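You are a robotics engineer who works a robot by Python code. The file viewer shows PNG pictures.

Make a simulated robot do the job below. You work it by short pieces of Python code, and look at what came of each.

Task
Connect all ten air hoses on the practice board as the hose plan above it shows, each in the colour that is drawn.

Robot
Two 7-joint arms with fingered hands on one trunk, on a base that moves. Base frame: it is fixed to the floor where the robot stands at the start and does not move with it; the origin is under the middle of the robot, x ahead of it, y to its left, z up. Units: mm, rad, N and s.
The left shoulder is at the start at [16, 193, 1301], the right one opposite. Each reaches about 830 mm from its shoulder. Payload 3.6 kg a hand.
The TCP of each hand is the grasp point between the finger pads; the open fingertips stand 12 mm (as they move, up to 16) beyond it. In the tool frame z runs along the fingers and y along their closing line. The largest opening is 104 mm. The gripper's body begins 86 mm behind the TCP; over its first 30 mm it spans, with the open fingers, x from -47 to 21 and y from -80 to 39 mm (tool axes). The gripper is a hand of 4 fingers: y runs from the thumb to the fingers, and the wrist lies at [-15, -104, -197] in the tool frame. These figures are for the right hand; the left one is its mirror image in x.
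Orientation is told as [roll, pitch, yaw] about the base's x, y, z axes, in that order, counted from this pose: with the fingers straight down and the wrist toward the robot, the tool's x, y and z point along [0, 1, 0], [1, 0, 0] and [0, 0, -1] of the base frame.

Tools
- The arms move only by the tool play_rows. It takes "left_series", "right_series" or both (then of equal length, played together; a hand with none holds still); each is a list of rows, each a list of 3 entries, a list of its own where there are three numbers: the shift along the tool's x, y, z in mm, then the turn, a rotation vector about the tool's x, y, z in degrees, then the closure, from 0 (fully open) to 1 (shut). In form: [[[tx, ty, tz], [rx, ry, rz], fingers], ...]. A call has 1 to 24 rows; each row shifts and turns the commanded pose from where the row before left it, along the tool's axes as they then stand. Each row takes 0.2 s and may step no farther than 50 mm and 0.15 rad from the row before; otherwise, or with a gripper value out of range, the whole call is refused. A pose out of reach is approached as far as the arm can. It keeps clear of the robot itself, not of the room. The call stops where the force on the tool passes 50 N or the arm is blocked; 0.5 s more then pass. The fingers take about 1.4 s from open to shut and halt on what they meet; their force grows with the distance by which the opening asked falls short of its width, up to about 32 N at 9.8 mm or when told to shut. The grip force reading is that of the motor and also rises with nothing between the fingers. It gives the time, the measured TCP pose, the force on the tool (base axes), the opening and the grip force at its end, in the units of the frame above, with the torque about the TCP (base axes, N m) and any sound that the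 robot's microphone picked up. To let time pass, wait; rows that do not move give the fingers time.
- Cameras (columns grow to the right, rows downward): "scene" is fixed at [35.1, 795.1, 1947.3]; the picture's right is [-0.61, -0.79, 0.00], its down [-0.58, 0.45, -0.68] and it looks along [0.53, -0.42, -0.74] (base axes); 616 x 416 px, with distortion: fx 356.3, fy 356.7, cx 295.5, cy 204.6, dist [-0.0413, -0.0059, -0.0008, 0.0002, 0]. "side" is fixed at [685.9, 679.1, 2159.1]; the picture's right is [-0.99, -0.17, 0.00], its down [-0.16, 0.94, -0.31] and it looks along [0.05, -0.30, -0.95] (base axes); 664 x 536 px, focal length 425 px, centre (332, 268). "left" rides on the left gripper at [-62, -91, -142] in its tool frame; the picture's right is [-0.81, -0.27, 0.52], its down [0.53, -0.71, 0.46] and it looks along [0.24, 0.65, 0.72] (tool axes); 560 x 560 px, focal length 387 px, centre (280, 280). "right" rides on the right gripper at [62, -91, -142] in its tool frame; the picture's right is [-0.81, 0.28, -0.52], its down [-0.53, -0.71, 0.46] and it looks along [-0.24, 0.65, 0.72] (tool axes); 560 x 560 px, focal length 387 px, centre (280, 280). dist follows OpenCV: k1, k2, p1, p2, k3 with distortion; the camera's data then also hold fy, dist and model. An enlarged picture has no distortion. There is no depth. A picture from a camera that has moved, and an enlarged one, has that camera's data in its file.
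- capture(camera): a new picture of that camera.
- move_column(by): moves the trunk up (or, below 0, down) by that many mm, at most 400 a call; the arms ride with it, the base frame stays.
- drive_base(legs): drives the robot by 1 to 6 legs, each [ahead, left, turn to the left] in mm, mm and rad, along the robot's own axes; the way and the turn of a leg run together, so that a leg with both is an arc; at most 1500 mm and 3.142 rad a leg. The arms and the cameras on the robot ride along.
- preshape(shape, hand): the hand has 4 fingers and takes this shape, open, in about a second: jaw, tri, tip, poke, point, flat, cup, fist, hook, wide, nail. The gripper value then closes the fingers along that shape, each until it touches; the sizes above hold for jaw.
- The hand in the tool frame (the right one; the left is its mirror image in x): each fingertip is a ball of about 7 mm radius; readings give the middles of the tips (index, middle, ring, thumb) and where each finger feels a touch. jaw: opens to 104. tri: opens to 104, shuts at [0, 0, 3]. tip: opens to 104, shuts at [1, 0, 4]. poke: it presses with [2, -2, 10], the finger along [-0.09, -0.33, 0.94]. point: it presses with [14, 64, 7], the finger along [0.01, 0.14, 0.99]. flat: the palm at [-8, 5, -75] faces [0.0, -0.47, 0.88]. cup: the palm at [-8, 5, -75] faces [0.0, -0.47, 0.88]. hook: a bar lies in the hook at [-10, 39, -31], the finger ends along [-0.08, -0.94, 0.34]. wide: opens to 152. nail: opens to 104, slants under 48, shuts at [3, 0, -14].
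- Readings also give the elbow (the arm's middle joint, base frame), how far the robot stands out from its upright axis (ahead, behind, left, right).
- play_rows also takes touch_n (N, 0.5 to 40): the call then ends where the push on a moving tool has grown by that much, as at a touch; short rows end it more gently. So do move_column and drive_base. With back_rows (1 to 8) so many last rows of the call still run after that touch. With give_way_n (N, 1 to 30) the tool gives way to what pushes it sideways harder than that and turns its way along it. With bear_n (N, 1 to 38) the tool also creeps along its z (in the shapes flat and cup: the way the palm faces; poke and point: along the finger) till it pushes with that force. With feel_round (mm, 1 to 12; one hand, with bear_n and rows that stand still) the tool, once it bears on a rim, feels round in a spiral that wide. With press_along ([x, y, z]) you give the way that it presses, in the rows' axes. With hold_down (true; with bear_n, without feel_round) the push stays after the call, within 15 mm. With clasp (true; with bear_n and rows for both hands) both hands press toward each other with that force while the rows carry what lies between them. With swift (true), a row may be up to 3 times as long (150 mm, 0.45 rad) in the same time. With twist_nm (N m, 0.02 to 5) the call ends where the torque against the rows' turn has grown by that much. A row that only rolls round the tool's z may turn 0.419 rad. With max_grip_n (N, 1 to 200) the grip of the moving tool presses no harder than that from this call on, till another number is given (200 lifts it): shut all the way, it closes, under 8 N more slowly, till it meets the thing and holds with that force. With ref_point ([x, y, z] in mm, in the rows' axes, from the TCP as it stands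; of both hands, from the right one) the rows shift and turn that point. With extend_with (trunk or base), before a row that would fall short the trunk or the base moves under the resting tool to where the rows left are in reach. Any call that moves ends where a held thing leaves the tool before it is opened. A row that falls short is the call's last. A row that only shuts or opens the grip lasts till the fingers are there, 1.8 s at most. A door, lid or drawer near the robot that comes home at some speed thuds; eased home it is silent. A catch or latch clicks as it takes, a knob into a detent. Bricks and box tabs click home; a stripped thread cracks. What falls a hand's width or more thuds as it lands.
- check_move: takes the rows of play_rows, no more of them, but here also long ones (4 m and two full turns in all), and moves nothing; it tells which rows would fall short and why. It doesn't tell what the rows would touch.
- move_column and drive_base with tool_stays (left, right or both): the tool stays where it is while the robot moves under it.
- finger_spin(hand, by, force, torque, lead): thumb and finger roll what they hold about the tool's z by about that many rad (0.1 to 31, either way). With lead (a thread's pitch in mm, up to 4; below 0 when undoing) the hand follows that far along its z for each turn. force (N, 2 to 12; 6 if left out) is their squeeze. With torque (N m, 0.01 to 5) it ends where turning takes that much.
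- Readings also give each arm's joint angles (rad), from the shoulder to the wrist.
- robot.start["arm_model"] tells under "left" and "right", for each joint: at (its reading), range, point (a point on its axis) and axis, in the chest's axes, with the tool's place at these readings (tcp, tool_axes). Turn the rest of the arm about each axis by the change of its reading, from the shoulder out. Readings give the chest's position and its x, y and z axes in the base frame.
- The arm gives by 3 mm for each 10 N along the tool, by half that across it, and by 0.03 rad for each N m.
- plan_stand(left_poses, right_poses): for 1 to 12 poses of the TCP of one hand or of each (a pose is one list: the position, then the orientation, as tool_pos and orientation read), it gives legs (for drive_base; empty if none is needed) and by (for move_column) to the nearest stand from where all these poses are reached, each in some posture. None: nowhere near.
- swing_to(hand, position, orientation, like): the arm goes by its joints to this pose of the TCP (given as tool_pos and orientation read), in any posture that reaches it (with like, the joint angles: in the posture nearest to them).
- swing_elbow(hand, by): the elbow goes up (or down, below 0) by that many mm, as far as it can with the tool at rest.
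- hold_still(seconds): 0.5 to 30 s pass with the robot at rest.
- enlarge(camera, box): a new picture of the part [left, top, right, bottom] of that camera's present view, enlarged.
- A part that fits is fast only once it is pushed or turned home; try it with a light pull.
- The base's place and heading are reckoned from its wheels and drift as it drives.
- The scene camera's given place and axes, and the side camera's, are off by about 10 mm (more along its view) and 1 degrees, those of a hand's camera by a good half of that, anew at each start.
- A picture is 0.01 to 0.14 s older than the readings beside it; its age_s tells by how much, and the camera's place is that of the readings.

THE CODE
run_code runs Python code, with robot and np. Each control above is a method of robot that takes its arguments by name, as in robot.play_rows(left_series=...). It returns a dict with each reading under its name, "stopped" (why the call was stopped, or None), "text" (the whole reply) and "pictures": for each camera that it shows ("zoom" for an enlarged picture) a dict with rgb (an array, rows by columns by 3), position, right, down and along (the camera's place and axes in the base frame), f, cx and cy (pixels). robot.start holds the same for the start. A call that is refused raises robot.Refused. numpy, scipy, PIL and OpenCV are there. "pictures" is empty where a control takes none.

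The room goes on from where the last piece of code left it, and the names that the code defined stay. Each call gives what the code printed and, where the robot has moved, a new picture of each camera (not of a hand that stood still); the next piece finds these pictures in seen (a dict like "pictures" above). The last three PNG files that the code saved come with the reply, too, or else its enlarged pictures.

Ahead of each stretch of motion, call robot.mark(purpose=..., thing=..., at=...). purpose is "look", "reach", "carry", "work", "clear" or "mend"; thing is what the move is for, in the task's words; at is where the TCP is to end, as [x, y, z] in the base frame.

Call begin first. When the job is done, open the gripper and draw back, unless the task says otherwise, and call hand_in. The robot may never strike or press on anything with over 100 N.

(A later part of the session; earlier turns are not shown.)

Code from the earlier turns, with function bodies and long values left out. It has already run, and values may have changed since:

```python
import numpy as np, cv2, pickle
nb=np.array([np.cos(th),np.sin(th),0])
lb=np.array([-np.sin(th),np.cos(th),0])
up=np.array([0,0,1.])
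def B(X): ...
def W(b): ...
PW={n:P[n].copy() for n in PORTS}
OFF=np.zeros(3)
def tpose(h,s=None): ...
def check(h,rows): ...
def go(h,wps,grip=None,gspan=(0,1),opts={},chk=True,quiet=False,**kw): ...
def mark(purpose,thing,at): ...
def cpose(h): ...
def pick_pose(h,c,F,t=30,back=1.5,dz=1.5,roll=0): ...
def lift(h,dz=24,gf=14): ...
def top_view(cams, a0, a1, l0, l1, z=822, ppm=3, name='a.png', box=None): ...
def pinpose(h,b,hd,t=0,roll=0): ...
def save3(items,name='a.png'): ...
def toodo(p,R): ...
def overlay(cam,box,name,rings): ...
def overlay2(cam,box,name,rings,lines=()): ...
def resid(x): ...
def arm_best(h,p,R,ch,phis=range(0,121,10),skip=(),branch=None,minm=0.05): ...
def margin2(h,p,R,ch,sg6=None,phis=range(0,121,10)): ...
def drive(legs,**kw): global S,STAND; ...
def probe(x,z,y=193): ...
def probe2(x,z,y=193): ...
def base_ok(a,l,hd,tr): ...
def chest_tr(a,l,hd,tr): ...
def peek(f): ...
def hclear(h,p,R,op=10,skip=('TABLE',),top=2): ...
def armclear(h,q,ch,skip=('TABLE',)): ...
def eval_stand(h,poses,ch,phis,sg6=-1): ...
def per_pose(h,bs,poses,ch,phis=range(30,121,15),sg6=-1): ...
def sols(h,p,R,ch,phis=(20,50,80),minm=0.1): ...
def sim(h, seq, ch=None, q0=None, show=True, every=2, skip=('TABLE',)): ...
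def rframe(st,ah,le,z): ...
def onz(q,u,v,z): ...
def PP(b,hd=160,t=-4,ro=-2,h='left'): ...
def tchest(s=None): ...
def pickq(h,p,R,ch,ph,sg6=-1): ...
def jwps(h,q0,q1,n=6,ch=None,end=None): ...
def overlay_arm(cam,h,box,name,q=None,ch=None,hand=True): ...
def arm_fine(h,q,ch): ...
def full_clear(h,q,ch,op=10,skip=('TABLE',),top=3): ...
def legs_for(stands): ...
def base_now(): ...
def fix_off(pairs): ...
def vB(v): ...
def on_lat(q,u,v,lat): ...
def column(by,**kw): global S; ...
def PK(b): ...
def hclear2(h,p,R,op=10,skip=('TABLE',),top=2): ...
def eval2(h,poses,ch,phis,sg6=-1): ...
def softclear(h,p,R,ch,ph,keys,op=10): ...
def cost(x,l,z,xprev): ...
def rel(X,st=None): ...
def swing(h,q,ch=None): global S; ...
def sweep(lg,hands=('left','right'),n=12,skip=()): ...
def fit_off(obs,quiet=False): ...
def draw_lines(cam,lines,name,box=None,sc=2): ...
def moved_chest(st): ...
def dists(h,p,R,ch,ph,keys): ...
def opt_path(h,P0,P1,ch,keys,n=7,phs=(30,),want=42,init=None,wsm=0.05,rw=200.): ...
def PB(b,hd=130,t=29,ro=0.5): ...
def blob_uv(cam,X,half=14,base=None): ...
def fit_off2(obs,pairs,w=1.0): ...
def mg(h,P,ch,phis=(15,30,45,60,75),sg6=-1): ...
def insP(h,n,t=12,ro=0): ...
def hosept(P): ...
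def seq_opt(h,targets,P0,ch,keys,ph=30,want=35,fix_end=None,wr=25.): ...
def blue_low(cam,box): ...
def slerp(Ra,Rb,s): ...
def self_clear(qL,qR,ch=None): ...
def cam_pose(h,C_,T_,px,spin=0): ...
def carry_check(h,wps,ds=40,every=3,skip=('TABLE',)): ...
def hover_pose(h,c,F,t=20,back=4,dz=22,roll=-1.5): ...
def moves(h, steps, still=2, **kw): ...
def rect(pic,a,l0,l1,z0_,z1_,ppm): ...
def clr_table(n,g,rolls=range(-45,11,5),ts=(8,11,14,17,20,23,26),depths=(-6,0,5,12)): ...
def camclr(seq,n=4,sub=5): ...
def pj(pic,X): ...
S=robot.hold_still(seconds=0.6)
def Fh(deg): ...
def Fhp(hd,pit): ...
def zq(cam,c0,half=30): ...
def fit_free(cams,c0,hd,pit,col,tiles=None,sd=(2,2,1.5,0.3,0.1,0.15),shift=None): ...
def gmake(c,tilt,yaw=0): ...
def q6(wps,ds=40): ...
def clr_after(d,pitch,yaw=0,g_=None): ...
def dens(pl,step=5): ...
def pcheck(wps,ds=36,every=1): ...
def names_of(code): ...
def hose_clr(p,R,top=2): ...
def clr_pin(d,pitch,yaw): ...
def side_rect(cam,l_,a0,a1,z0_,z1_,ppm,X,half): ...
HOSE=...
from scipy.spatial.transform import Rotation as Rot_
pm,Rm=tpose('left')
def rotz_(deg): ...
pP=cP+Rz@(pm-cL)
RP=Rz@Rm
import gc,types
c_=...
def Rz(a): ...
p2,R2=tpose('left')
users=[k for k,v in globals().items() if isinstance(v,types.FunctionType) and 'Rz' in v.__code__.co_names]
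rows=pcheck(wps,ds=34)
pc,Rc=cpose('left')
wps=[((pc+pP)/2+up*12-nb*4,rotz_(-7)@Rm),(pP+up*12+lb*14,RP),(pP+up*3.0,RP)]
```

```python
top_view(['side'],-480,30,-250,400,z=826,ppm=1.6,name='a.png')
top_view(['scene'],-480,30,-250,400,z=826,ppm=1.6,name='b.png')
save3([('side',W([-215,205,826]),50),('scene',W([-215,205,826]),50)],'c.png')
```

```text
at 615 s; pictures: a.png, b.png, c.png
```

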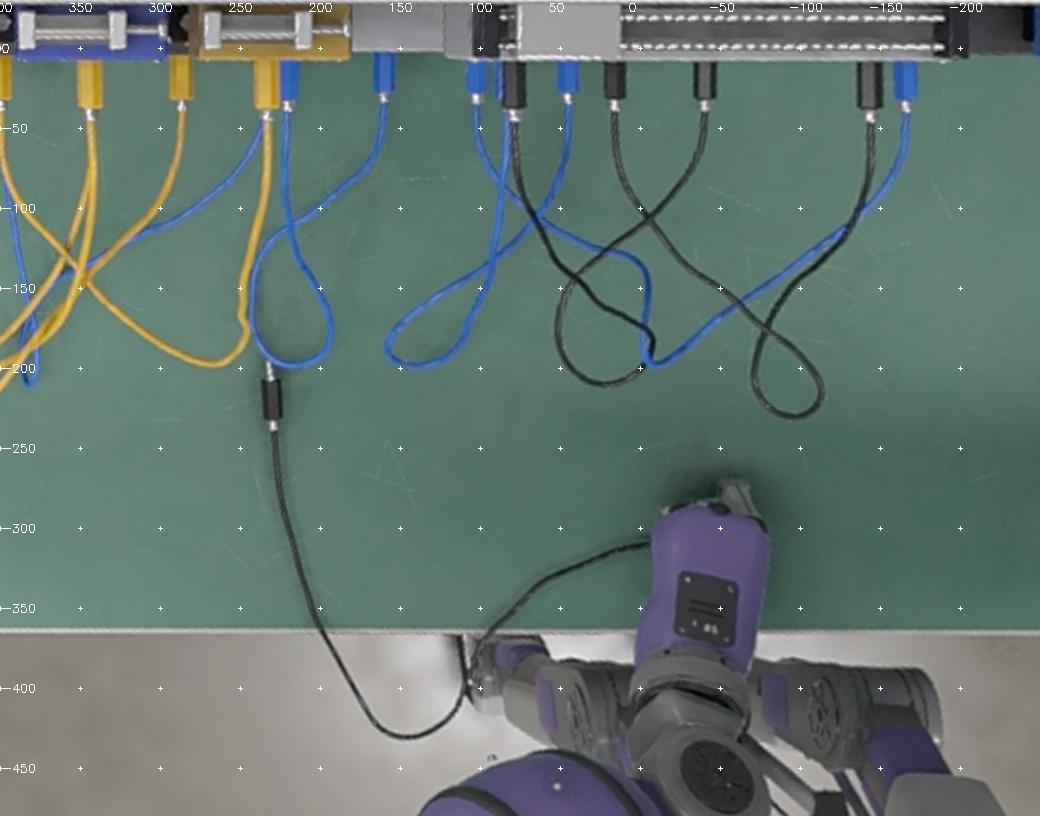

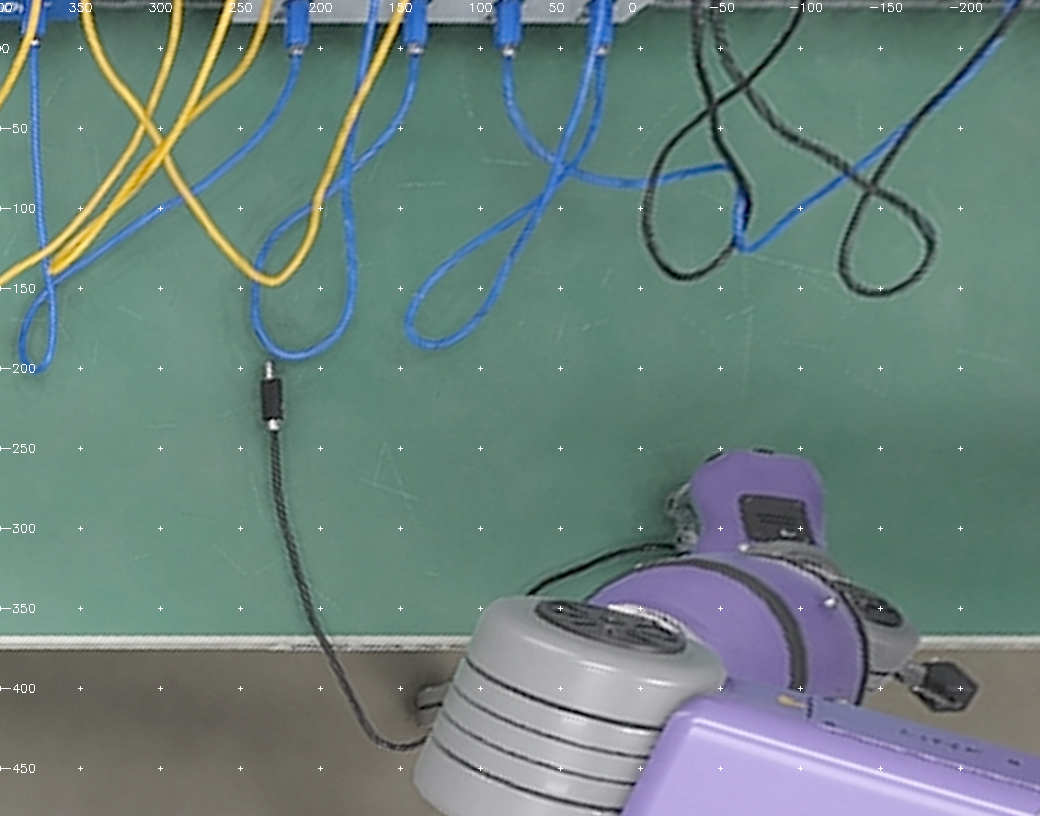

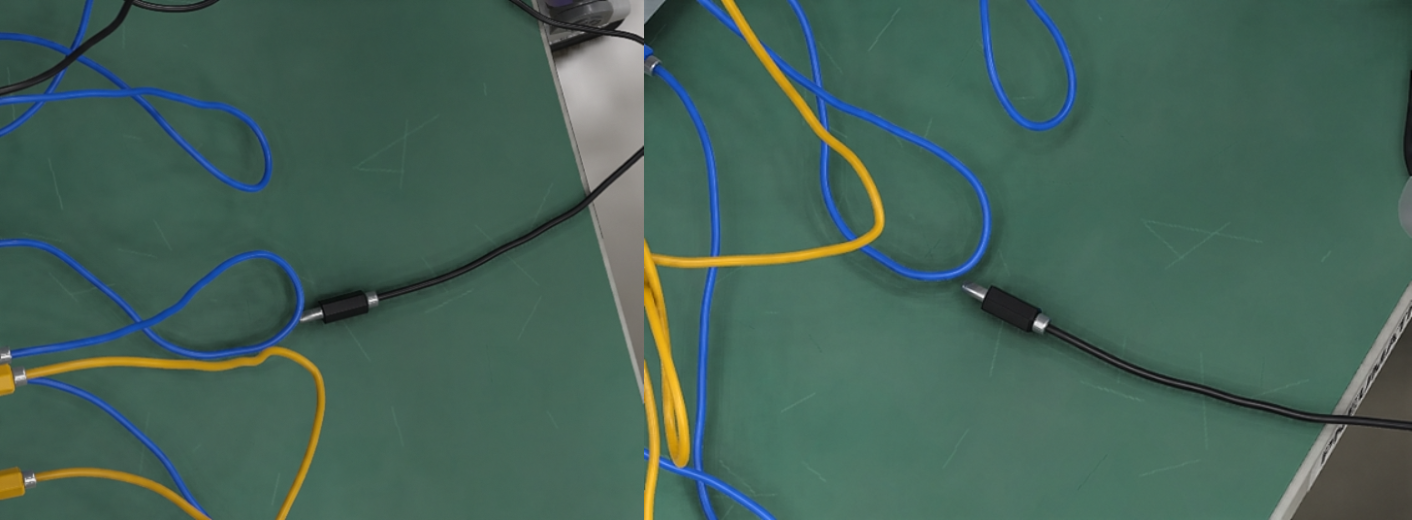

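```python
import time
for k in ['K1','K2','B1','B2','B4']:
    print(k,np.round(np.array(HOSE[k])).astype(int).tolist())
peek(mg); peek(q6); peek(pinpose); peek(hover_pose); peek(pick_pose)
print({k:np.round(B(v)).astype(int).tolist() for k,v in PW.items()})
ch=tchest(); print(np.round(B(ch[0]),0) if isinstance(ch,tuple) else ch)
print(mg('left',(pP,RP),ch))
```

```text
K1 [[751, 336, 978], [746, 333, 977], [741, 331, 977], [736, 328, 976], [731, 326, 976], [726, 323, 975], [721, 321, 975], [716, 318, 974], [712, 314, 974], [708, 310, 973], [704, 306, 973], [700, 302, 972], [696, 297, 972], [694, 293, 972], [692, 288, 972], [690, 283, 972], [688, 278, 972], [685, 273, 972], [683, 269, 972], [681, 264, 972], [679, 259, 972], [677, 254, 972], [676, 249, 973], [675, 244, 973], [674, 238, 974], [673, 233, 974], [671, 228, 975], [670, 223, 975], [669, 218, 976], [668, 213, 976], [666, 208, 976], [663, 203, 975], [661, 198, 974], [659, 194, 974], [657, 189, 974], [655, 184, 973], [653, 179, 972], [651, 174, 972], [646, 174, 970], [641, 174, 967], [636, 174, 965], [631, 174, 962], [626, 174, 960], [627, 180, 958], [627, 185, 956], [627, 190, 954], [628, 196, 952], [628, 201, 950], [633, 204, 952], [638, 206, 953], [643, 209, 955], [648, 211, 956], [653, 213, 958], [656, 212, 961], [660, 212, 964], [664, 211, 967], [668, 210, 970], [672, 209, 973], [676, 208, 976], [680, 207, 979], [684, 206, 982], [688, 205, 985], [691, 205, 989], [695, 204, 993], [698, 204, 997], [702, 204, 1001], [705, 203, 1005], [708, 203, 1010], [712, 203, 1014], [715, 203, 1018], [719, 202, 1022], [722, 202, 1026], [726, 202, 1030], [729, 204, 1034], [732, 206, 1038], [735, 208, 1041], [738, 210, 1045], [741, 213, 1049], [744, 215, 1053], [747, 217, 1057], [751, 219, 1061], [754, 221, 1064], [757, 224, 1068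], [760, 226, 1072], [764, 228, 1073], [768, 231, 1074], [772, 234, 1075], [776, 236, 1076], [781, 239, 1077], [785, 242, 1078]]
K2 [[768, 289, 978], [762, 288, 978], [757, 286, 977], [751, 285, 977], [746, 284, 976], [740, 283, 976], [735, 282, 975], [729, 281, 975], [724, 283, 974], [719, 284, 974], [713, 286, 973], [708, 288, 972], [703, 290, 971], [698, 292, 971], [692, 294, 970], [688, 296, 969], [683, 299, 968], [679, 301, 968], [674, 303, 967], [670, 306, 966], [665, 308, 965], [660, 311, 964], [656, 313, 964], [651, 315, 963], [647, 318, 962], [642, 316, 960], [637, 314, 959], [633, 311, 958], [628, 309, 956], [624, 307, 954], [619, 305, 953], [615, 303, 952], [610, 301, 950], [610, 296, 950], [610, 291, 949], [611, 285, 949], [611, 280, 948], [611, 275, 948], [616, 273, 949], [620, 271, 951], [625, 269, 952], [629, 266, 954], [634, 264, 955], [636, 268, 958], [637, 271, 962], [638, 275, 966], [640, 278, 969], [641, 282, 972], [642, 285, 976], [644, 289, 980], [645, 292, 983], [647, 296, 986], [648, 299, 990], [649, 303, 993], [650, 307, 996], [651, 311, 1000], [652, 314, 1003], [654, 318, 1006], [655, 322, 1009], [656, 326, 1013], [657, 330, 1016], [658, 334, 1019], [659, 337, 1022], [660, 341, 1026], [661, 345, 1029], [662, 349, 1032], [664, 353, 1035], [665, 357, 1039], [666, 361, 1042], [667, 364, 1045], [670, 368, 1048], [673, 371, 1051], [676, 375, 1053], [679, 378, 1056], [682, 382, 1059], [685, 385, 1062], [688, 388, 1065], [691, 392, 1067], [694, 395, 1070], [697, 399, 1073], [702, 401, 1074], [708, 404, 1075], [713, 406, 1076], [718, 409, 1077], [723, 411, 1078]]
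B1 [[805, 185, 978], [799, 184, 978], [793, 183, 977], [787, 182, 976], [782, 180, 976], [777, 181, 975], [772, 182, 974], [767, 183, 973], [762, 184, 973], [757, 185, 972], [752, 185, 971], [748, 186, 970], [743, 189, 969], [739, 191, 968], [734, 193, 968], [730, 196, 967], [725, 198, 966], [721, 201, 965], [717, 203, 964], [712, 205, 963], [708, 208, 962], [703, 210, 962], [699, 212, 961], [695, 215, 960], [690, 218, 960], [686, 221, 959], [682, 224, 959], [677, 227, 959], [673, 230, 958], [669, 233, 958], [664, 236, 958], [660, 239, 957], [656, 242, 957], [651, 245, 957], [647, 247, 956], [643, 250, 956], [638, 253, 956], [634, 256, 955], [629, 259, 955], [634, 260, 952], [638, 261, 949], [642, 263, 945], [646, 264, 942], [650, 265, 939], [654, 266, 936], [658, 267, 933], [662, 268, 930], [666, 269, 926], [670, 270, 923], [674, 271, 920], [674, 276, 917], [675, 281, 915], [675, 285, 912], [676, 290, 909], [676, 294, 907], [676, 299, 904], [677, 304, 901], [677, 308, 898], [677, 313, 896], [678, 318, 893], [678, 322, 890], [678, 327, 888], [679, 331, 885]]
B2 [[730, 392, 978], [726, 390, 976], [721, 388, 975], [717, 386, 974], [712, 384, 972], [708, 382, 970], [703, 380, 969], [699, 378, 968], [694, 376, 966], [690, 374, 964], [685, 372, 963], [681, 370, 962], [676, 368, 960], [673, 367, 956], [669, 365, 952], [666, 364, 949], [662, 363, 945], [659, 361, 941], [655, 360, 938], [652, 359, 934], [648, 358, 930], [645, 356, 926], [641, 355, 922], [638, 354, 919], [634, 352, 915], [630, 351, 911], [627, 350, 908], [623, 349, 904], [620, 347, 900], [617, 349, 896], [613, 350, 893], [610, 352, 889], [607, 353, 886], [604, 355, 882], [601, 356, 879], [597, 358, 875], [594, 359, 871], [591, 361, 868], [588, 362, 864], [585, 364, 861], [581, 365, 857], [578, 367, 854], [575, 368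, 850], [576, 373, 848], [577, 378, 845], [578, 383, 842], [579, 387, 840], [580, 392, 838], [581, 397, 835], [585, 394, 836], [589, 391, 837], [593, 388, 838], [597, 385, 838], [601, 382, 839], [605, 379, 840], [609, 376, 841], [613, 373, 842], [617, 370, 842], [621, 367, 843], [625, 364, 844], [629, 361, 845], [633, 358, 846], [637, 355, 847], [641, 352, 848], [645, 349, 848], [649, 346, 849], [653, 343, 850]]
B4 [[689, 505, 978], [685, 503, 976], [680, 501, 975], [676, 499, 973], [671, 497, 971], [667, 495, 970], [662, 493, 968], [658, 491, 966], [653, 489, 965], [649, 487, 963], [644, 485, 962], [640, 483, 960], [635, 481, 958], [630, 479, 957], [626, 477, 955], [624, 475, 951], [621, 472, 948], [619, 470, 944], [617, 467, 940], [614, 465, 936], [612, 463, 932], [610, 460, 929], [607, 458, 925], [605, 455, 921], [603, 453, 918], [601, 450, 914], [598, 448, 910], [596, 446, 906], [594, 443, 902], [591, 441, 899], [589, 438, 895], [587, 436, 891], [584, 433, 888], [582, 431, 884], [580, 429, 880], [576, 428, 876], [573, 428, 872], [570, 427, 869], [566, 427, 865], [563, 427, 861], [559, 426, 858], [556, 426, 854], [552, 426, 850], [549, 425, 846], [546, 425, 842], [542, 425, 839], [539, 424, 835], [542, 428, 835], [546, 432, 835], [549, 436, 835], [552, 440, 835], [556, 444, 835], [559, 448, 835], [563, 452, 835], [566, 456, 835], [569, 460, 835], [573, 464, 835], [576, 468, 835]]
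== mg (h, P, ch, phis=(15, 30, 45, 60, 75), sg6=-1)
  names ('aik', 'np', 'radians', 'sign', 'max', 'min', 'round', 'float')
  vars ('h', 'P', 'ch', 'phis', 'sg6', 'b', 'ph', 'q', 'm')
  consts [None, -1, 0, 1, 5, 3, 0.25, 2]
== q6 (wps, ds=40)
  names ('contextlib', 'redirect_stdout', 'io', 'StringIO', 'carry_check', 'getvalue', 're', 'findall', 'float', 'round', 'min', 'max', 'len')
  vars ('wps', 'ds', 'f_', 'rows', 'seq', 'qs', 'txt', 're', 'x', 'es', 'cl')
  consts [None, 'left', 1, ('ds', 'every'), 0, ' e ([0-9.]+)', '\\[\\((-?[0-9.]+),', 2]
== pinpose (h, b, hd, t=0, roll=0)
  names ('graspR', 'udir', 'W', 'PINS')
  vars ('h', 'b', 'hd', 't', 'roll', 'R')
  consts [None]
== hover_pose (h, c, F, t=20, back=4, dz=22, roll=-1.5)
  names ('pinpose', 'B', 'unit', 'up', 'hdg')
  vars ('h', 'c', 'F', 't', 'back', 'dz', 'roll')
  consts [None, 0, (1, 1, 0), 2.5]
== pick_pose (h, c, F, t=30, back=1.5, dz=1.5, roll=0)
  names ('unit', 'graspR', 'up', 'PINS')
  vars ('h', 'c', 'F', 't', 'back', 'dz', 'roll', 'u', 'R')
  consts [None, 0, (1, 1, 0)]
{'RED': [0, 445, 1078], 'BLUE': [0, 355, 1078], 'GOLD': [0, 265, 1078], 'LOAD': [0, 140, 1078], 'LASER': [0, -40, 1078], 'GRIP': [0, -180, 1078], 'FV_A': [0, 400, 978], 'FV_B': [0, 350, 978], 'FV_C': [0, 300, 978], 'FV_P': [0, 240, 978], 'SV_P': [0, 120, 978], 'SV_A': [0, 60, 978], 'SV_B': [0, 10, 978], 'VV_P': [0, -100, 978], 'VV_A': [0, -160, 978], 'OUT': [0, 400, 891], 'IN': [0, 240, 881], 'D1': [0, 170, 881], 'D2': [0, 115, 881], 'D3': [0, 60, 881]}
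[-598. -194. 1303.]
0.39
at 615 s; pictures: none, as the robot has not moved
```

```python
t0_=time.time()
hds=list(range(-240,100,20))
print('            ',' '.join('%4d'%h for h in hds))
for a_ in (-330,-260,-190,-120):
    for l_ in (230,100,0,-100,-200):
        out=[]
        for h_ in hds:
            P_=pinpose('left',[a_,l_,826],h_,12,0)
            m_=max(mg('left',P_,ch),mg('left',P_,ch,sg6=1))
            out.append('%4.1f'%m_ if m_>0 else '   .')
        print('%5d %5d '%(a_,l_),' '.join(out))
print(time.time()-t0_)
```

```text
-240 -220 -200 -180 -160 -140 -120 -100  -80  -60  -40  -20    0   20   40   60   80
 -330   230   0.1  0.2  0.3  0.4  0.6  0.8  0.9  0.8  0.7  0.6  0.5  0.5  0.5  0.4  0.2  0.1  0.1
 -330   100   0.2  0.3  0.5  0.6  0.8  0.8  0.7  0.5  0.4  0.4  0.3  0.4  0.4  0.1  0.0  0.0  0.1
 -330     0   0.4  0.5  0.7  0.8  0.7  0.6  0.5  0.4  0.3  0.3  0.3  0.3  0.1  0.0  0.1  0.1  0.2
 -330  -100   0.5  0.7  0.8  0.7  0.6  0.5  0.4  0.4  0.3  0.4  0.3  0.1  0.0  0.1  0.1  0.2  0.3
 -330  -200   0.6  0.8  0.9  0.8  0.7  0.6  0.5  0.5  0.5  0.4  0.1  0.1  0.1  0.1  0.1  0.2  0.3
 -260   230   0.2  0.2  0.3  0.4  0.6  0.8  1.0  1.0  0.9  0.7  0.7  0.7  0.6  0.4  0.2  0.1  0.1
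 -260   100   0.2  0.3  0.5  0.6  0.8  1.0  0.8  0.7  0.6  0.5  0.5  0.5  0.4  0.1  0.1  0.1  0.1
 -260     0   0.3  0.5  0.6  0.8  0.9  0.8  0.7  0.5  0.5  0.5  0.5  0.4  0.1  0.1  0.1  0.1  0.1
 -260  -100   0.4  0.6  0.8  1.0  0.8  0.7  0.6  0.5  0.5  0.5  0.4  0.2  0.1  0.1  0.1  0.1  0.2
 -260  -200   0.5  0.6  0.8  0.9  0.9  0.8  0.7  0.6  0.6  0.5  0.3  0.1  0.1  0.1  0.1  0.2  0.2
 -190   230     .    .    .    .    .  0.4  0.8  1.0  1.1  0.9  0.9  0.8  0.6  0.4  0.3  0.2  0.2
 -190   100   0.2  0.2  0.4  0.6  0.8  1.0  1.1  0.9  0.8  0.7  0.7  0.6  0.4  0.2  0.1  0.1  0.1
 -190     0   0.3  0.4  0.6  0.8  1.0  1.0  0.9  0.8  0.7  0.6  0.6  0.4  0.2  0.1  0.1  0.1  0.2
 -190  -100   0.3  0.5  0.7  0.9  1.1  1.0  0.8  0.7  0.7  0.7  0.5  0.3  0.2  0.1  0.1  0.2  0.2
 -190  -200     .  0.1  0.6  0.7  0.9  0.9  0.9  0.8  0.8  0.6  0.4  0.2  0.2  0.2  0.1    .    .
 -120   230     .    .    .    .    .    .  0.2  0.7  0.9  1.1  1.1  0.8  0.7  0.5  0.4    .    .
 -120   100     .    .    .    .  0.1  0.6  0.9  1.1  1.0  0.9  0.8  0.6  0.4  0.3  0.3  0.1    .
 -120     0     .    .    .    .  0.6  0.9  1.1  1.0  0.9  0.9  0.7  0.5  0.3  0.2  0.2    .    .
 -120  -100     .    .    .  0.3  0.7  1.0  1.1  1.0  0.9  0.8  0.5  0.4  0.3  0.3    .    .    .
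 -120  -200     .    .    .  0.1  0.6  0.8  0.8  0.8  0.8  0.7  0.5  0.4  0.2    .    .    .    .
2.351581573486328
at 615 s; pictures: none, as the robot has not moved
```

```python
import scipy.linalg as sla_
_px0=[(338,391),(310,393),(280,396),(240,398),(200,403),(160,409),(135,418),(108,426),(88,424),(72,412),(69,393),(80,375),(105,363),(140,354),(180,348),(230,346),(280,342),(313,339)]
K3rest=np.array([[30-y/1.2,520-x/1.2] for x,y in _px0])
_px1=[(694,541),(650,545),(590,560),(545,580),(505,612),(480,645),(468,680),(458,715),(435,733),(405,738),(380,728),(360,700),(340,665),(315,622),(298,575),(285,530),(277,480),(274,430)]
K3obs=np.array([[30-y/1.6,400-x/1.6] for x,y in _px1])
def _rs(P,n):
    from scipy.interpolate import CubicSpline
    s=np.r_[0,np.cumsum(np.linalg.norm(np.diff(P,axis=0),axis=1))]
    cs=CubicSpline(s,P); u=np.linspace(0,s[-1],2000); Q=cs(u); s2=np.r_[0,np.cumsum(np.linalg.norm(np.diff(Q,axis=0),axis=1))]
    t=np.linspace(0,s2[-1],n+1); return np.c_[[np.interp(t,s2,Q[:,k]) for k in range(P.shape[1])]].T,s2[-1]
NS_=22
K3r,Lr_=_rs(K3rest,NS_); K3o,Lo_=_rs(K3obs,NS_); print(Lr_,Lo_)
def _turn(P):
    d=np.diff(P,axis=0); an=np.unwrap(np.arctan2(d[:,1],d[:,0])); return np.degrees(np.diff(an))
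print(np.round(_turn(K3r))); print(np.round(_turn(K3o)))
def _sk(v):
    o=np.zeros(v.shape[:-1]+(3,3)); o[...,0,1]=-v[...,2];o[...,0,2]=v[...,1];o[...,1,0]=v[...,2];o[...,1,2]=-v[...,0];o[...,2,0]=-v[...,1];o[...,2,1]=v[...,0]; return o
class Rod:
    # coordinates (a,l,z-table); link 0 = front plug (tip->collar), last = rear plug (collar->tip)
    def __init__(s,Lg=250,Lp=400,mu=0.6,gj=0.8,alpha=1.0,jf=0.0,muh=None):
        s.Lg,s.Lp,s.mu,s.gj,s.jf=Lg,Lp,mu,gj,jf; s.muh=mu if muh is None else muh
        P=np.c_[K3r,np.full(len(K3r),2.0)]
        u0=np.array([np.cos(np.radians(-86.2)),np.sin(np.radians(-86.2)),0]); u1=np.array([np.cos(np.radians(-85)),np.sin(np.radians(-85)),0])
        P[0,2]=P[-1,2]=5.8; P[1,2]=P[-2,2]=5; P[2,2]=P[-3,2]=3.5
        P=np.vstack([P[0]+42*u0,P,P[-1]+42*u1]); d=np.diff(P,axis=0); s.L=np.linalg.norm(d,axis=1); s.M=len(s.L)
        e=d/s.L[:,None]; y=np.cross([0,0,1.],e); y/=np.linalg.norm(y,axis=1)[:,None]; s.R=np.stack([e,y,np.cross(e,y)],2); s.x0=P[0].copy()
        rel=Rot_.from_matrix(np.einsum('nji,njk->nik',s.R[:-1],s.R[1:])).as_rotvec(); rel[:,:2]=0
        s.Q=Rot_.from_rotvec(rel*alpha).as_matrix()
        h=Lr_/NS_; s.k=Lg**3/h*np.array([gj,1,1])
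        # points: link index, fraction, weight, radius
        pts=[(0,13/42,Lp/2,5.8),(0,38/42,Lp/2,5.8),(0,0.0,0,3.0)]+[(i,1.0,h,2.0) for i in range(1,s.M-2)]+[(s.M-1,4/42,Lp/2,5.8),(s.M-1,29/42,Lp/2,5.8),(s.M-1,1.0,0,3.0)]
        s.pi=np.array([p[0] for p in pts]); s.pw=np.array([p[2] for p in pts],float); s.pr=np.array([p[3] for p in pts])
        s.A=np.zeros((len(pts),s.M))
        for j,(i,f,_,_) in enumerate(pts): s.A[j,:i]=s.L[:i]; s.A[j,i]=f*s.L[i]
        s.pm=np.where((s.pi==0)|(s.pi==s.M-1),s.mu,s.muh)
        s.kc=(Lp+200)*3.; s.N=s.pw.copy()
    def nodes(s): return np.vstack([s.x0,s.x0+np.cumsum(s.L[:,None]*s.R[:,:,0],0)])
    def pts(s): return s.x0+s.A@s.R[:,:,0]
    def plug(s,end):
        X=s.nodes()
        u=-s.R[0,:,0] if end==0 else s.R[-1,:,0]; c=(X[0] if end==0 else X[-1])-u*24
        return c,np.degrees(np.arctan2(u[1],u[0])),np.degrees(np.arcsin(u[2]))
    def grab(s,end,c,Rg):
        i=0 if end==0 else s.M-1; X=s.nodes(); tip=X[0] if end==0 else X[-1]
        return (end,Rg.T@(tip-c),Rg.T@s.R[i])
    def step(s,holds=(),it=12):
        M=s.M; n=3+3*M; Pp=s.pts(); Rp=s.R.copy()
        thp=Rot_.from_matrix(np.einsum('nji,njk->nik',s.R[:-1]@s.Q,s.R[1:])).as_rotvec()
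        for t in range(it):
            H=np.zeros((n,n)); g=np.zeros(n); E=s.R[:,:,0]; P=s.pts()
            J=np.zeros((len(P),3,n)); J[:,:,:3]=np.eye(3); J[:,:,3:]=np.einsum('pm,mij->pimj',s.A,-_sk(E)).reshape(len(P),3,3*M)
            th=Rot_.from_matrix(np.einsum('nji,njk->nik',s.R[:-1]@s.Q,s.R[1:])).as_rotvec()
            Ji=np.eye(3)+0.5*_sk(th)+_sk(th)@_sk(th)/12; G=Ji@np.transpose(s.R[1:],(0,2,1))
            kk=np.tile(s.k,(M-1,1)); tq=kk*th
            if s.jf>0:
                dth=th-thp; w=s.jf*s.k[1]/np.maximum(np.abs(dth),0.02*0.5**t+2e-4); tq=tq+w*dth; kk=kk+w
            for i in range(M-1):
                Hh=G[i].T@(kk[i][:,None]*G[i]); gg=G[i].T@tq[i]; a=3+3*i; b=a+3
                H[a:b,a:b]+=Hh; H[b:b+3,b:b+3]+=Hh; H[a:b,b:b+3]-=Hh; H[b:b+3,a:b]-=Hh; g[a:b]-=gg; g[b:b+3]+=gg
            on=(P[:,0]>-366)&(P[:,1]>-355)&(P[:,2]>-8); pen=np.where(on,s.pr-P[:,2],-99); act=pen>0
            Nn=s.kc*np.maximum(pen,0); s.N=0.5*s.N+0.5*np.minimum(Nn,3*(s.Lp+450))
            dx=(P-Pp)[:,:2]; wf=s.pm*s.N/np.maximum(np.linalg.norm(dx,axis=1),2*0.5**t+0.01)
            Fp=np.c_[wf[:,None]*dx,s.pw-Nn]; Kp=np.c_[wf,wf,s.kc*np.where(act,1,np.where(pen>-1,0.1,0))]+0.3
            Jf=J.reshape(-1,n); g+=Jf.T@Fp.ravel(); H+=Jf.T@(Kp.ravel()[:,None]*Jf)
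            for i,js in((0,[0,1]),(M-1,[-3,-2])):
                dr=Rot_.from_matrix(s.R[i]@Rp[i].T).as_rotvec()@E[i]; w=3.0*s.N[js].sum()/max(abs(dr),0.05*0.5**t+1e-3); a=3+3*i
                H[a:a+3,a:a+3]+=w*np.outer(E[i],E[i]); g[a:a+3]+=w*dr*E[i]
            for (end,tl,Rl),c,Rg in holds:
                i=0 if end==0 else M-1; j=2 if end==0 else len(P)-1; kp=s.k[1]*2; kr=s.k[1]*300; a=3+3*i
                H+=kp*J[j].T@J[j]; g+=kp*J[j].T@(P[j]-(c+Rg@tl))
                H[a:a+3,a:a+3]+=kr*np.eye(3); g[a:a+3]+=kr*Rot_.from_matrix(s.R[i]@(Rg@Rl).T).as_rotvec()
            H[np.arange(3,n),np.arange(3,n)]+=s.k[1]*0.02
            d=-sla_.solve(H,g,assume_a='pos',check_finite=False); mv=np.abs(Jf@d).max(); sc=min(1,15/max(mv,1e-9))
            s.x0=s.x0+sc*d[:3]; s.R=Rot_.from_rotvec(sc*d[3:].reshape(M,3)).as_matrix()@s.R
            if mv<0.02 and t>5: break
    def carry(s,gb,c0,R0_,way,fixed=(),ds=8):
        for c1,R1 in way:
            c1=np.array(c1,float); rv=Rot_.from_matrix(R1@R0_.T).as_rotvec(); k=int(max(np.linalg.norm(c1-c0)/ds,np.linalg.norm(rv)/0.06,1))+1
            for j in range(1,k+1): s.step([(gb,c0+(c1-c0)*j/k,Rot_.from_rotvec(rv*j/k).as_matrix()@R0_)]+list(fixed))
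            c0,R0_=c1,R1
        return c0,R0_
def Rh_(hd,roll=0,pit=0): return Rot_.from_euler('ZYX',[hd,-pit,roll],degrees=True).as_matrix()
def drag0(**kw):
    r_=Rod(**kw); r_.step(); c,hd,_=r_.plug(0); Rg=Rh_(hd); gb=r_.grab(0,c,Rg)
    c1,R1=r_.carry(gb,c,Rg,[(c+[0,0,15],Rg),([-308,82,27],Rh_(-93)),([-312,-41,17],Rh_(-100)),([-313,-56,7],Rh_(-100))])
    return r_,gb,c1,R1
t0_=time.time(); r_,gb_,c1_,R1_=drag0(); print(time.time()-t0_, r_.plug(1), np.sqrt(((r_.nodes()[1:-1,:2]-K3o)**2).sum(1).mean()))
```

```text
461.3742589149586 457.6283764221559
[  2.  -3.  -0.   4.  -0.   2.  10.   1. -19. -37. -54. -45. -24.  -5.  -4.  -4.  -4.   0.   2.   1.  -0.]
[  6.   5.   5.   8.  10.   9.  14.  14. -13. -38. -32. -38. -16.   2.  -1.  -8.  -4.  -2.  -5.  -5.  -3.]
1.537731647491455 (array([-183.82,    4.89,    5.74]), np.float64(-58.40433917346427), np.float64(0.9128099221923858)) 113.73971863686839
at 615 s; pictures: none, as the robot has not moved
```

```python
import itertools
res_=[]; t0_=time.time()
for Lg_,Lp_,mu_ in itertools.product((120,160,200,260),(200,600,1500),(0.5,1.0)):
    r_,gb_,c1_,R1_=drag0(Lg=Lg_,Lp=Lp_,mu=mu_)
    e_=np.sqrt(((r_.nodes()[1:-1,:2]-K3o)**2).sum(1).mean()); c,hd,_=r_.plug(1)
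    res_.append((e_,Lg_,Lp_,mu_)); print(Lg_,Lp_,mu_,'rms %.0f'%e_,np.round(c),round(hd),'apex',np.round(r_.nodes()[12]))
    if time.time()-t0_>100: break
```

```text
120 200 0.5 rms 44 [-169.  167.    6.] -3 apex [-405.  158.    0.]
120 200 1.0 rms 31 [-183.  195.    6.] -10 apex [-405.  160.   -0.]
120 600 0.5 rms 8 [-218.  225.    6.] 9 apex [-433.  134.  -11.]
120 600 1.0 rms 11 [-234.  246.    6.] 1 apex [-431.  133.  -15.]
120 1500 0.5 rms 10 [-236.  244.    6.] 5 apex [-436.  129.  -15.]
120 1500 1.0 rms 11 [-231.  212.    6.] -38 apex [-423.  142.  -11.]
160 200 0.5 rms 77 [-155.   94.    6.] -25 apex [-376.  173.    2.]
160 200 1.0 rms 46 [-171.  156.    6.] -6 apex [-406.  157.   -1.]
160 600 0.5 rms 24 [-197.  193.    6.] 7 apex [-427.  141.   -3.]
160 600 1.0 rms 5 [-226.  235.    6.] 6 apex [-434.  135.   -7.]
160 1500 0.5 rms 12 [-234.  239.    6.] 19 apex [-441.  125.  -13.]
160 1500 1.0 rms 12 [-239.  246.    6.] 10 apex [-440.  127.  -12.]
200 200 0.5 rms 114 [-184.    4.    6.] -59 apex [-330.  184.    2.]
200 200 1.0 rms 77 [-156.   91.    6.] -26 apex [-376.  173.    2.]
200 600 0.5 rms 50 [-172.  142.    6.] -8 apex [-407.  156.   -0.]
200 600 1.0 rms 16 [-203.  209.    6.] 7 apex [-428.  141.   -3.]
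200 1500 0.5 rms 13 [-218.  225.    6.] 19 apex [-437.  131.   -6.]
200 1500 1.0 rms 10 [-236.  252.    6.] 21 apex [-439.  129.   -8.]
260 200 0.5 rms 136 [-242.  -38.    6.] -88 apex [-291.  185.    2.]
260 200 1.0 rms 121 [-198.  -10.    6.] -67 apex [-320.  185.    2.]
260 600 0.5 rms 111 [-180.   11.    6.] -56 apex [-335.  183.    2.]
260 600 1.0 rms 50 [-170.  143.    6.] -8 apex [-406.  157.    0.]
260 1500 0.5 rms 38 [-183.  166.    6.] 1 apex [-419.  148.   -1.]
260 1500 1.0 rms 10 [-224.  239.    6.] 24 apex [-437.  131.   -3.]
at 615 s; pictures: none, as the robot has not moved
```

```python
import copy
ENS=[]
for kw in [dict(Lg=160,Lp=600,mu=1.0),dict(Lg=140,Lp=600,mu=0.7),dict(Lg=145,Lp=450,mu=1.0),dict(Lg=155,Lp=900,mu=0.6),dict(Lg=150,Lp=600,mu=0.8,jf=0.02)]:
    r_,gb_,c1_,R1_=drag0(**kw); e_=np.sqrt(((r_.nodes()[1:-1,:2]-K3o)**2).sum(1).mean()); print(kw,'rms %.1f'%e_,np.round(r_.plug(1)[0]),round(r_.plug(1)[1])); ENS.append((r_,gb_,c1_,R1_))
ZT=819.7
def fmt(p): return '(%4.0f %4.0f %3.0f) hd %4.0f pit %3.0f'%(*p[0],p[1],p[2])
from PIL import Image, ImageDraw
def drawrods(sets,name='a.png'):
    ims=[]
    for title,rods in sets:
        im=Image.new('RGB',(520,420),'white'); d=ImageDraw.Draw(im); f=lambda X:((320-X[1])*0.75,(20-X[0])*0.75)
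        d.line([f([-366,320]),f([-366,-355]),f([0,-355]),f([0,320])],fill='green')
        for k in ['K1','K2','B1','B2','B4']:
            d.line([f(B(p)) for p in HOSE[k]],fill='blue' if k[0]=='B' else 'gray')
        for r_,col in rods:
            X=r_.nodes(); d.line([f(x) for x in X],fill=col); d.line([f(X[0]),f(X[1])],fill=col,width=6); d.line([f(X[-1]),f(X[-2])],fill=col,width=4)
        d.text((5,5),title,fill='black'); ims.append(im)
    w=3; o=Image.new('RGB',(520*min(w,len(ims)),420*((len(ims)+w-1)//w)),'white')
    for i,im in enumerate(ims): o.paste(im,(520*(i%w),420*(i//w)))
    o.save(name)
cols=['red','orange','purple','black','brown']
sets=[]
# S2: straight to VV_A with the held plug
o=[]
for (r0,gb_,c1_,R1_),col in zip(ENS,cols):
    r_=copy.deepcopy(r0); r_.carry(gb_,c1_,R1_,[([-270,-120,70],Rh_(-60)),([-140,-180,150],Rh_(-10)),([-50,-160,158],Rh_(0)),([-12,-160,158],Rh_(0))]); print('S2',fmt(r_.plug(1))); o.append((r_,col))
sets.append(('S2 direct',o))
o=[];o2=[]
for (r0,gb_,c1_,R1_),col in zip(ENS,cols):
    r_=copy.deepcopy(r0)
    for k in range(15): r_.step()
    print('S1 released',fmt(r_.plug(0)),'| rear',fmt(r_.plug(1))); o.append((copy.deepcopy(r_),col))
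    c,hd,_=r_.plug(1); Rg=Rh_(hd); gb=r_.grab(1,c,Rg)
    r_.carry(gb,c,Rg,[(c+[-10,0,20],Rg),([-265,100,60],Rh_(-20)),([-270,-110,90],Rh_(-30)),([-140,-180,150],Rh_(-10)),([-50,-160,158],Rh_(0)),([-12,-160,158],Rh_(0))]); print('S1 final',fmt(r_.plug(0))); o2.append((r_,col))
sets+= [('S1 released',o),('S1 final',o2)]
drawrods(sets)
```

```text
{'Lg': 160, 'Lp': 600, 'mu': 1.0} rms 4.9 [-226.  235.    6.] 6
{'Lg': 140, 'Lp': 600, 'mu': 0.7} rms 5.8 [-220.  230.    6.] 10
{'Lg': 145, 'Lp': 450, 'mu': 1.0} rms 8.2 [-218.  224.    6.] 11
{'Lg': 155, 'Lp': 900, 'mu': 0.6} rms 6.2 [-227.  232.    6.] 9
{'Lg': 150, 'Lp': 600, 'mu': 0.8, 'jf': 0.02} rms 10.8 [-219.  216.    6.] 8
S2 (-219  126   6) hd  105 pit  -1
S2 (-216  136   6) hd  105 pit  -0
S2 (-213  131   6) hd  104 pit  -0
S2 (-218  131   6) hd  105 pit  -0
S2 (-208  133   6) hd  103 pit  -1
S1 released (-307  -56   6) hd  -76 pit   0 | rear (-226  237   6) hd   18 pit   0
S1 final (-281  -72   7) hd  141 pit  -9
S1 released (-308  -56   6) hd  -78 pit   0 | rear (-220  230   6) hd   16 pit   0
S1 final (-253  -70   6) hd  140 pit  -0
S1 released (-308  -56   6) hd  -80 pit   0 | rear (-218  224   6) hd   13 pit   0
S1 final (-263  -67   6) hd  141 pit  -4
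S1 released (-308  -55   6) hd  -74 pit   0 | rear (-227  232   6) hd   11 pit   0
S1 final (-263  -75   6) hd  141 pit  -3
S1 released (-310  -56   6) hd  -82 pit   0 | rear (-219  216   6) hd    9 pit   0
S1 final (-250 -111   6) hd  142 pit  -3
at 615 s; pictures: a.png
```

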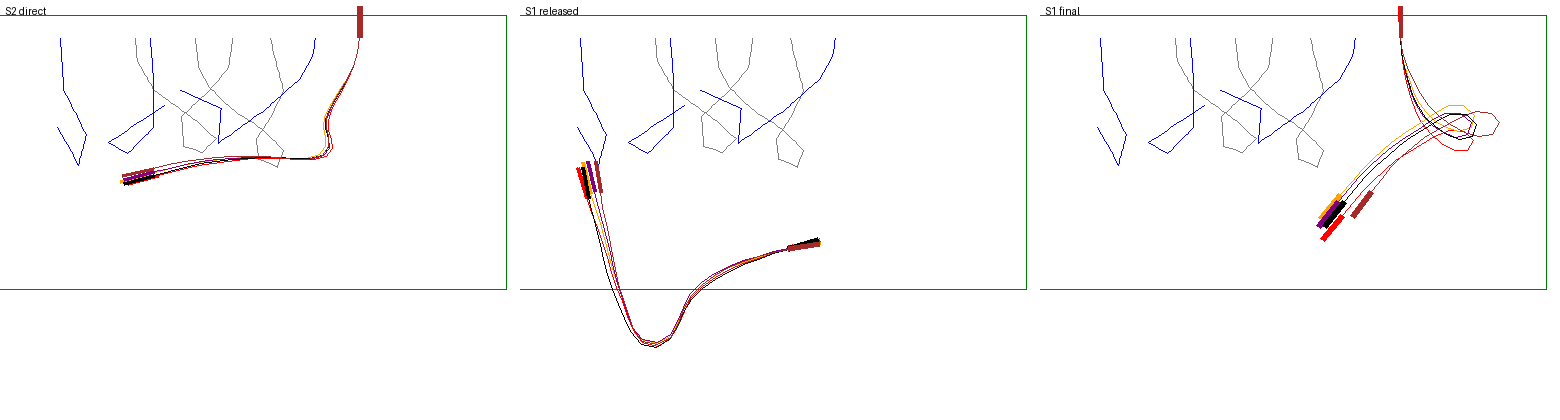

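```python
REL=[]
for (r0,gb_,c1_,R1_) in ENS:
    r_=copy.deepcopy(r0)
    for k in range(15): r_.step()
    REL.append(r_)
def runS1(r0,way,snap=None):
    r_=copy.deepcopy(r0); c,hd,_=r_.plug(1); Rg=Rh_(hd); gb=r_.grab(1,c,Rg); cc_,RR_=c,Rg; tr=[]
    for w in [(c+[-3,0,18],Rg)]+way:
        cc_,RR_=r_.carry(gb,cc_,RR_,[w]); tr.append(copy.deepcopy(r_))
    return r_,tr,(gb,cc_,RR_)
wayA=[([-250,160,45],Rh_(-10)),([-265,80,60],Rh_(-20)),([-270,-10,75],Rh_(-25)),([-270,-110,90],Rh_(-30)),([-205,-160,120],Rh_(-20)),([-140,-180,150],Rh_(-10)),([-50,-160,158],Rh_(0,10)),([-12,-160,158],Rh_(0,10))]
o=[runS1(r0,wayA) for r0 in REL[:3]]
sets=[('step %d'%k,[(x[1][k],col) for x,col in zip(o,cols)]) for k in range(9)]
for k in range(9): print(k,[fmt(x[1][k].plug(0)) for x in o[:2]],'apex',np.round(o[0][1][k].nodes()[12]))
drawrods(sets)
```

```text
0 ['(-307  -56   6) hd  -76 pit  -0', '(-308  -56   6) hd  -78 pit  -0'] apex [-441.  135.  -21.]
1 ['(-307  -56   6) hd  -76 pit  -0', '(-308  -56   6) hd  -78 pit  -0'] apex [-451.  113.  -32.]
2 ['(-308  -55   6) hd  -73 pit  -1', '(-308  -56   6) hd  -77 pit  -0'] apex [-451.  117.  -47.]
3 ['(-305  -54   6) hd  -54 pit   0', '(-305  -56   6) hd  -66 pit   0'] apex [-441.  141.   18.]
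4 ['(-300  -70   6) hd   21 pit  -1', '(-275  -69   6) hd   14 pit   0'] apex [-499.  -65.  101.]
5 ['(-292  -76   8) hd   80 pit -11', '(-262  -70   6) hd   67 pit  -0'] apex [-396. -253.  107.]
6 ['(-287  -76   8) hd  103 pit -12', '(-256  -71   6) hd  100 pit  -1'] apex [-303. -290.   92.]
7 ['(-282  -74   7) hd  134 pit  -9', '(-250  -68   6) hd  131 pit  -0'] apex [-190. -273.   67.]
8 ['(-281  -72   7) hd  142 pit  -8', '(-249  -67   6) hd  139 pit  -0'] apex [-162. -258.   61.]
at 615 s; pictures: a.png
```

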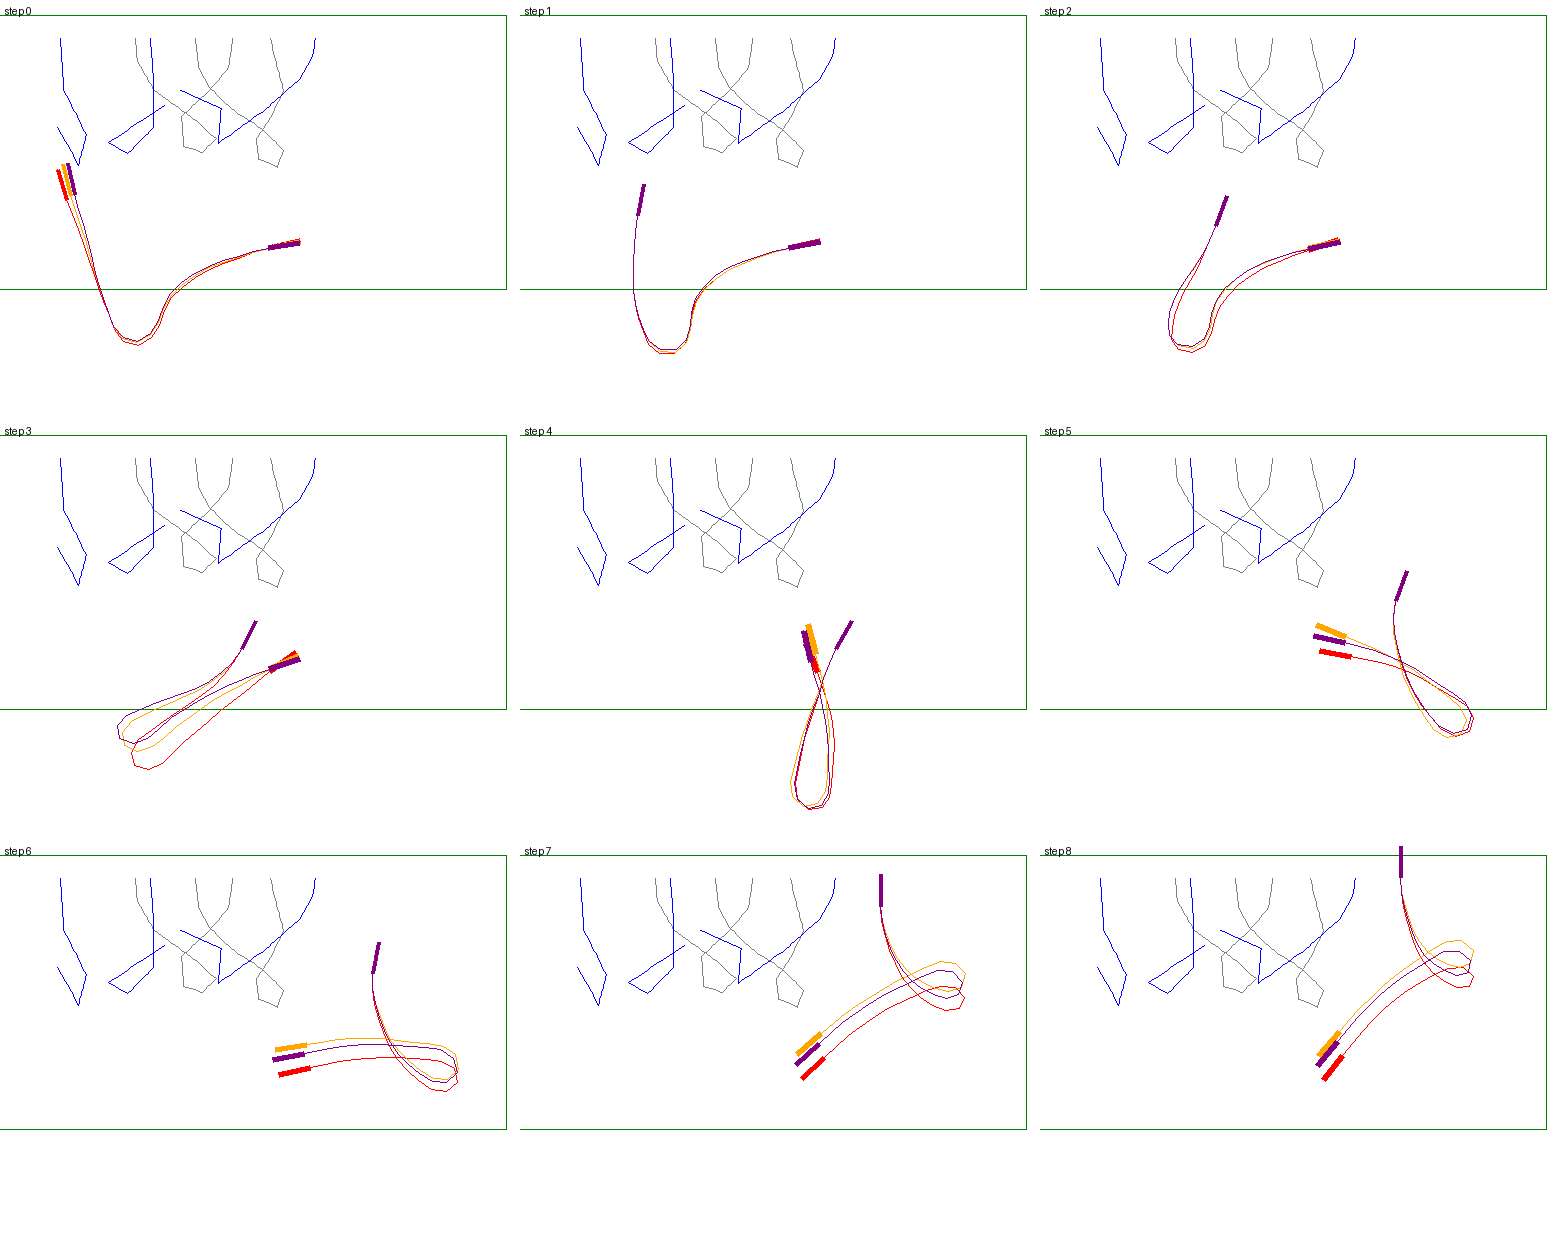

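```python
HB_={k:np.array([B(p) for p in HOSE[k]])-[0,0,ZT] for k in ['K1','K2','B1','B2','B4']}
def rodclr(r_):
    X=r_.nodes(); return min((round(float(np.linalg.norm(X[:,None]-v[None],axis=2).min())),k) for k,v in HB_.items())
wayB=[([-245,160,40],Rh_(-40)),([-255,70,50],Rh_(-75)),([-260,-30,55],Rh_(-90)),([-250,-130,70],Rh_(-85)),([-190,-185,110],Rh_(-60)),([-120,-180,145],Rh_(-25)),([-50,-160,158],Rh_(0,10)),([-12,-160,158],Rh_(0,10))]
o=[runS1(r0,wayB) for r0 in REL]
sets=[('step %d'%k,[(x[1][k],col) for x,col in zip(o,cols)]) for k in range(9)]
for k in range(9): print(k,[fmt(x[1][k].plug(0)) for x in o[:2]],'apex',np.round(o[0][1][k].nodes()[12]),[rodclr(x[1][k]) for x in o[:2]])
for x in o: print(fmt(x[0].plug(0)))
drawrods(sets)
```

```text
0 ['(-307  -56   6) hd  -76 pit  -0', '(-308  -56   6) hd  -78 pit  -0'] apex [-441.  135.  -21.] [(30, 'B4'), (21, 'B4')]
1 ['(-307  -55   6) hd  -76 pit  -0', '(-308  -56   6) hd  -77 pit  -0'] apex [-444.  130.  -28.] [(43, 'B2'), (43, 'B2')]
2 ['(-308  -56   6) hd  -74 pit  -0', '(-308  -56   6) hd  -74 pit  -0'] apex [-429.  149.  -23.] [(96, 'B2'), (95, 'B2')]
3 ['(-307  -56   6) hd  -66 pit   1', '(-308  -56   6) hd  -69 pit   0'] apex [-371.  170.   12.] [(102, 'K1'), (102, 'K1')]
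4 ['(-325  -61   6) hd -131 pit   0', '(-328  -65   6) hd -131 pit   0'] apex [-127.   60.   25.] [(40, 'B2'), (48, 'B2')]
5 ['(-331  -64   6) hd -158 pit  -0', '(-335  -62   6) hd -162 pit   0'] apex [-101.    3.   35.] [(69, 'B1'), (79, 'K1')]
6 ['(-331  -66   6) hd -171 pit  -0', '(-337  -61   6) hd -171 pit   0'] apex [-95. -17.  24.] [(70, 'K1'), (73, 'K1')]
7 ['(-332  -67   6) hd  178 pit  -0', '(-337  -62   6) hd -179 pit  -0'] apex [-96. -28.  15.] [(60, 'B1'), (60, 'B1')]
8 ['(-332  -68   6) hd  173 pit  -0', '(-337  -63   6) hd  176 pit  -0'] apex [-96. -36.  12.] [(53, 'B1'), (54, 'B1')]
(-332  -68   6) hd  173 pit  -0
(-337  -63   6) hd  176 pit  -0
(-335  -59   6) hd  174 pit  -0
(-337  -70   6) hd  175 pit  -0
(-337  -76   6) hd  179 pit  -0
at 615 s; pictures: a.png
```

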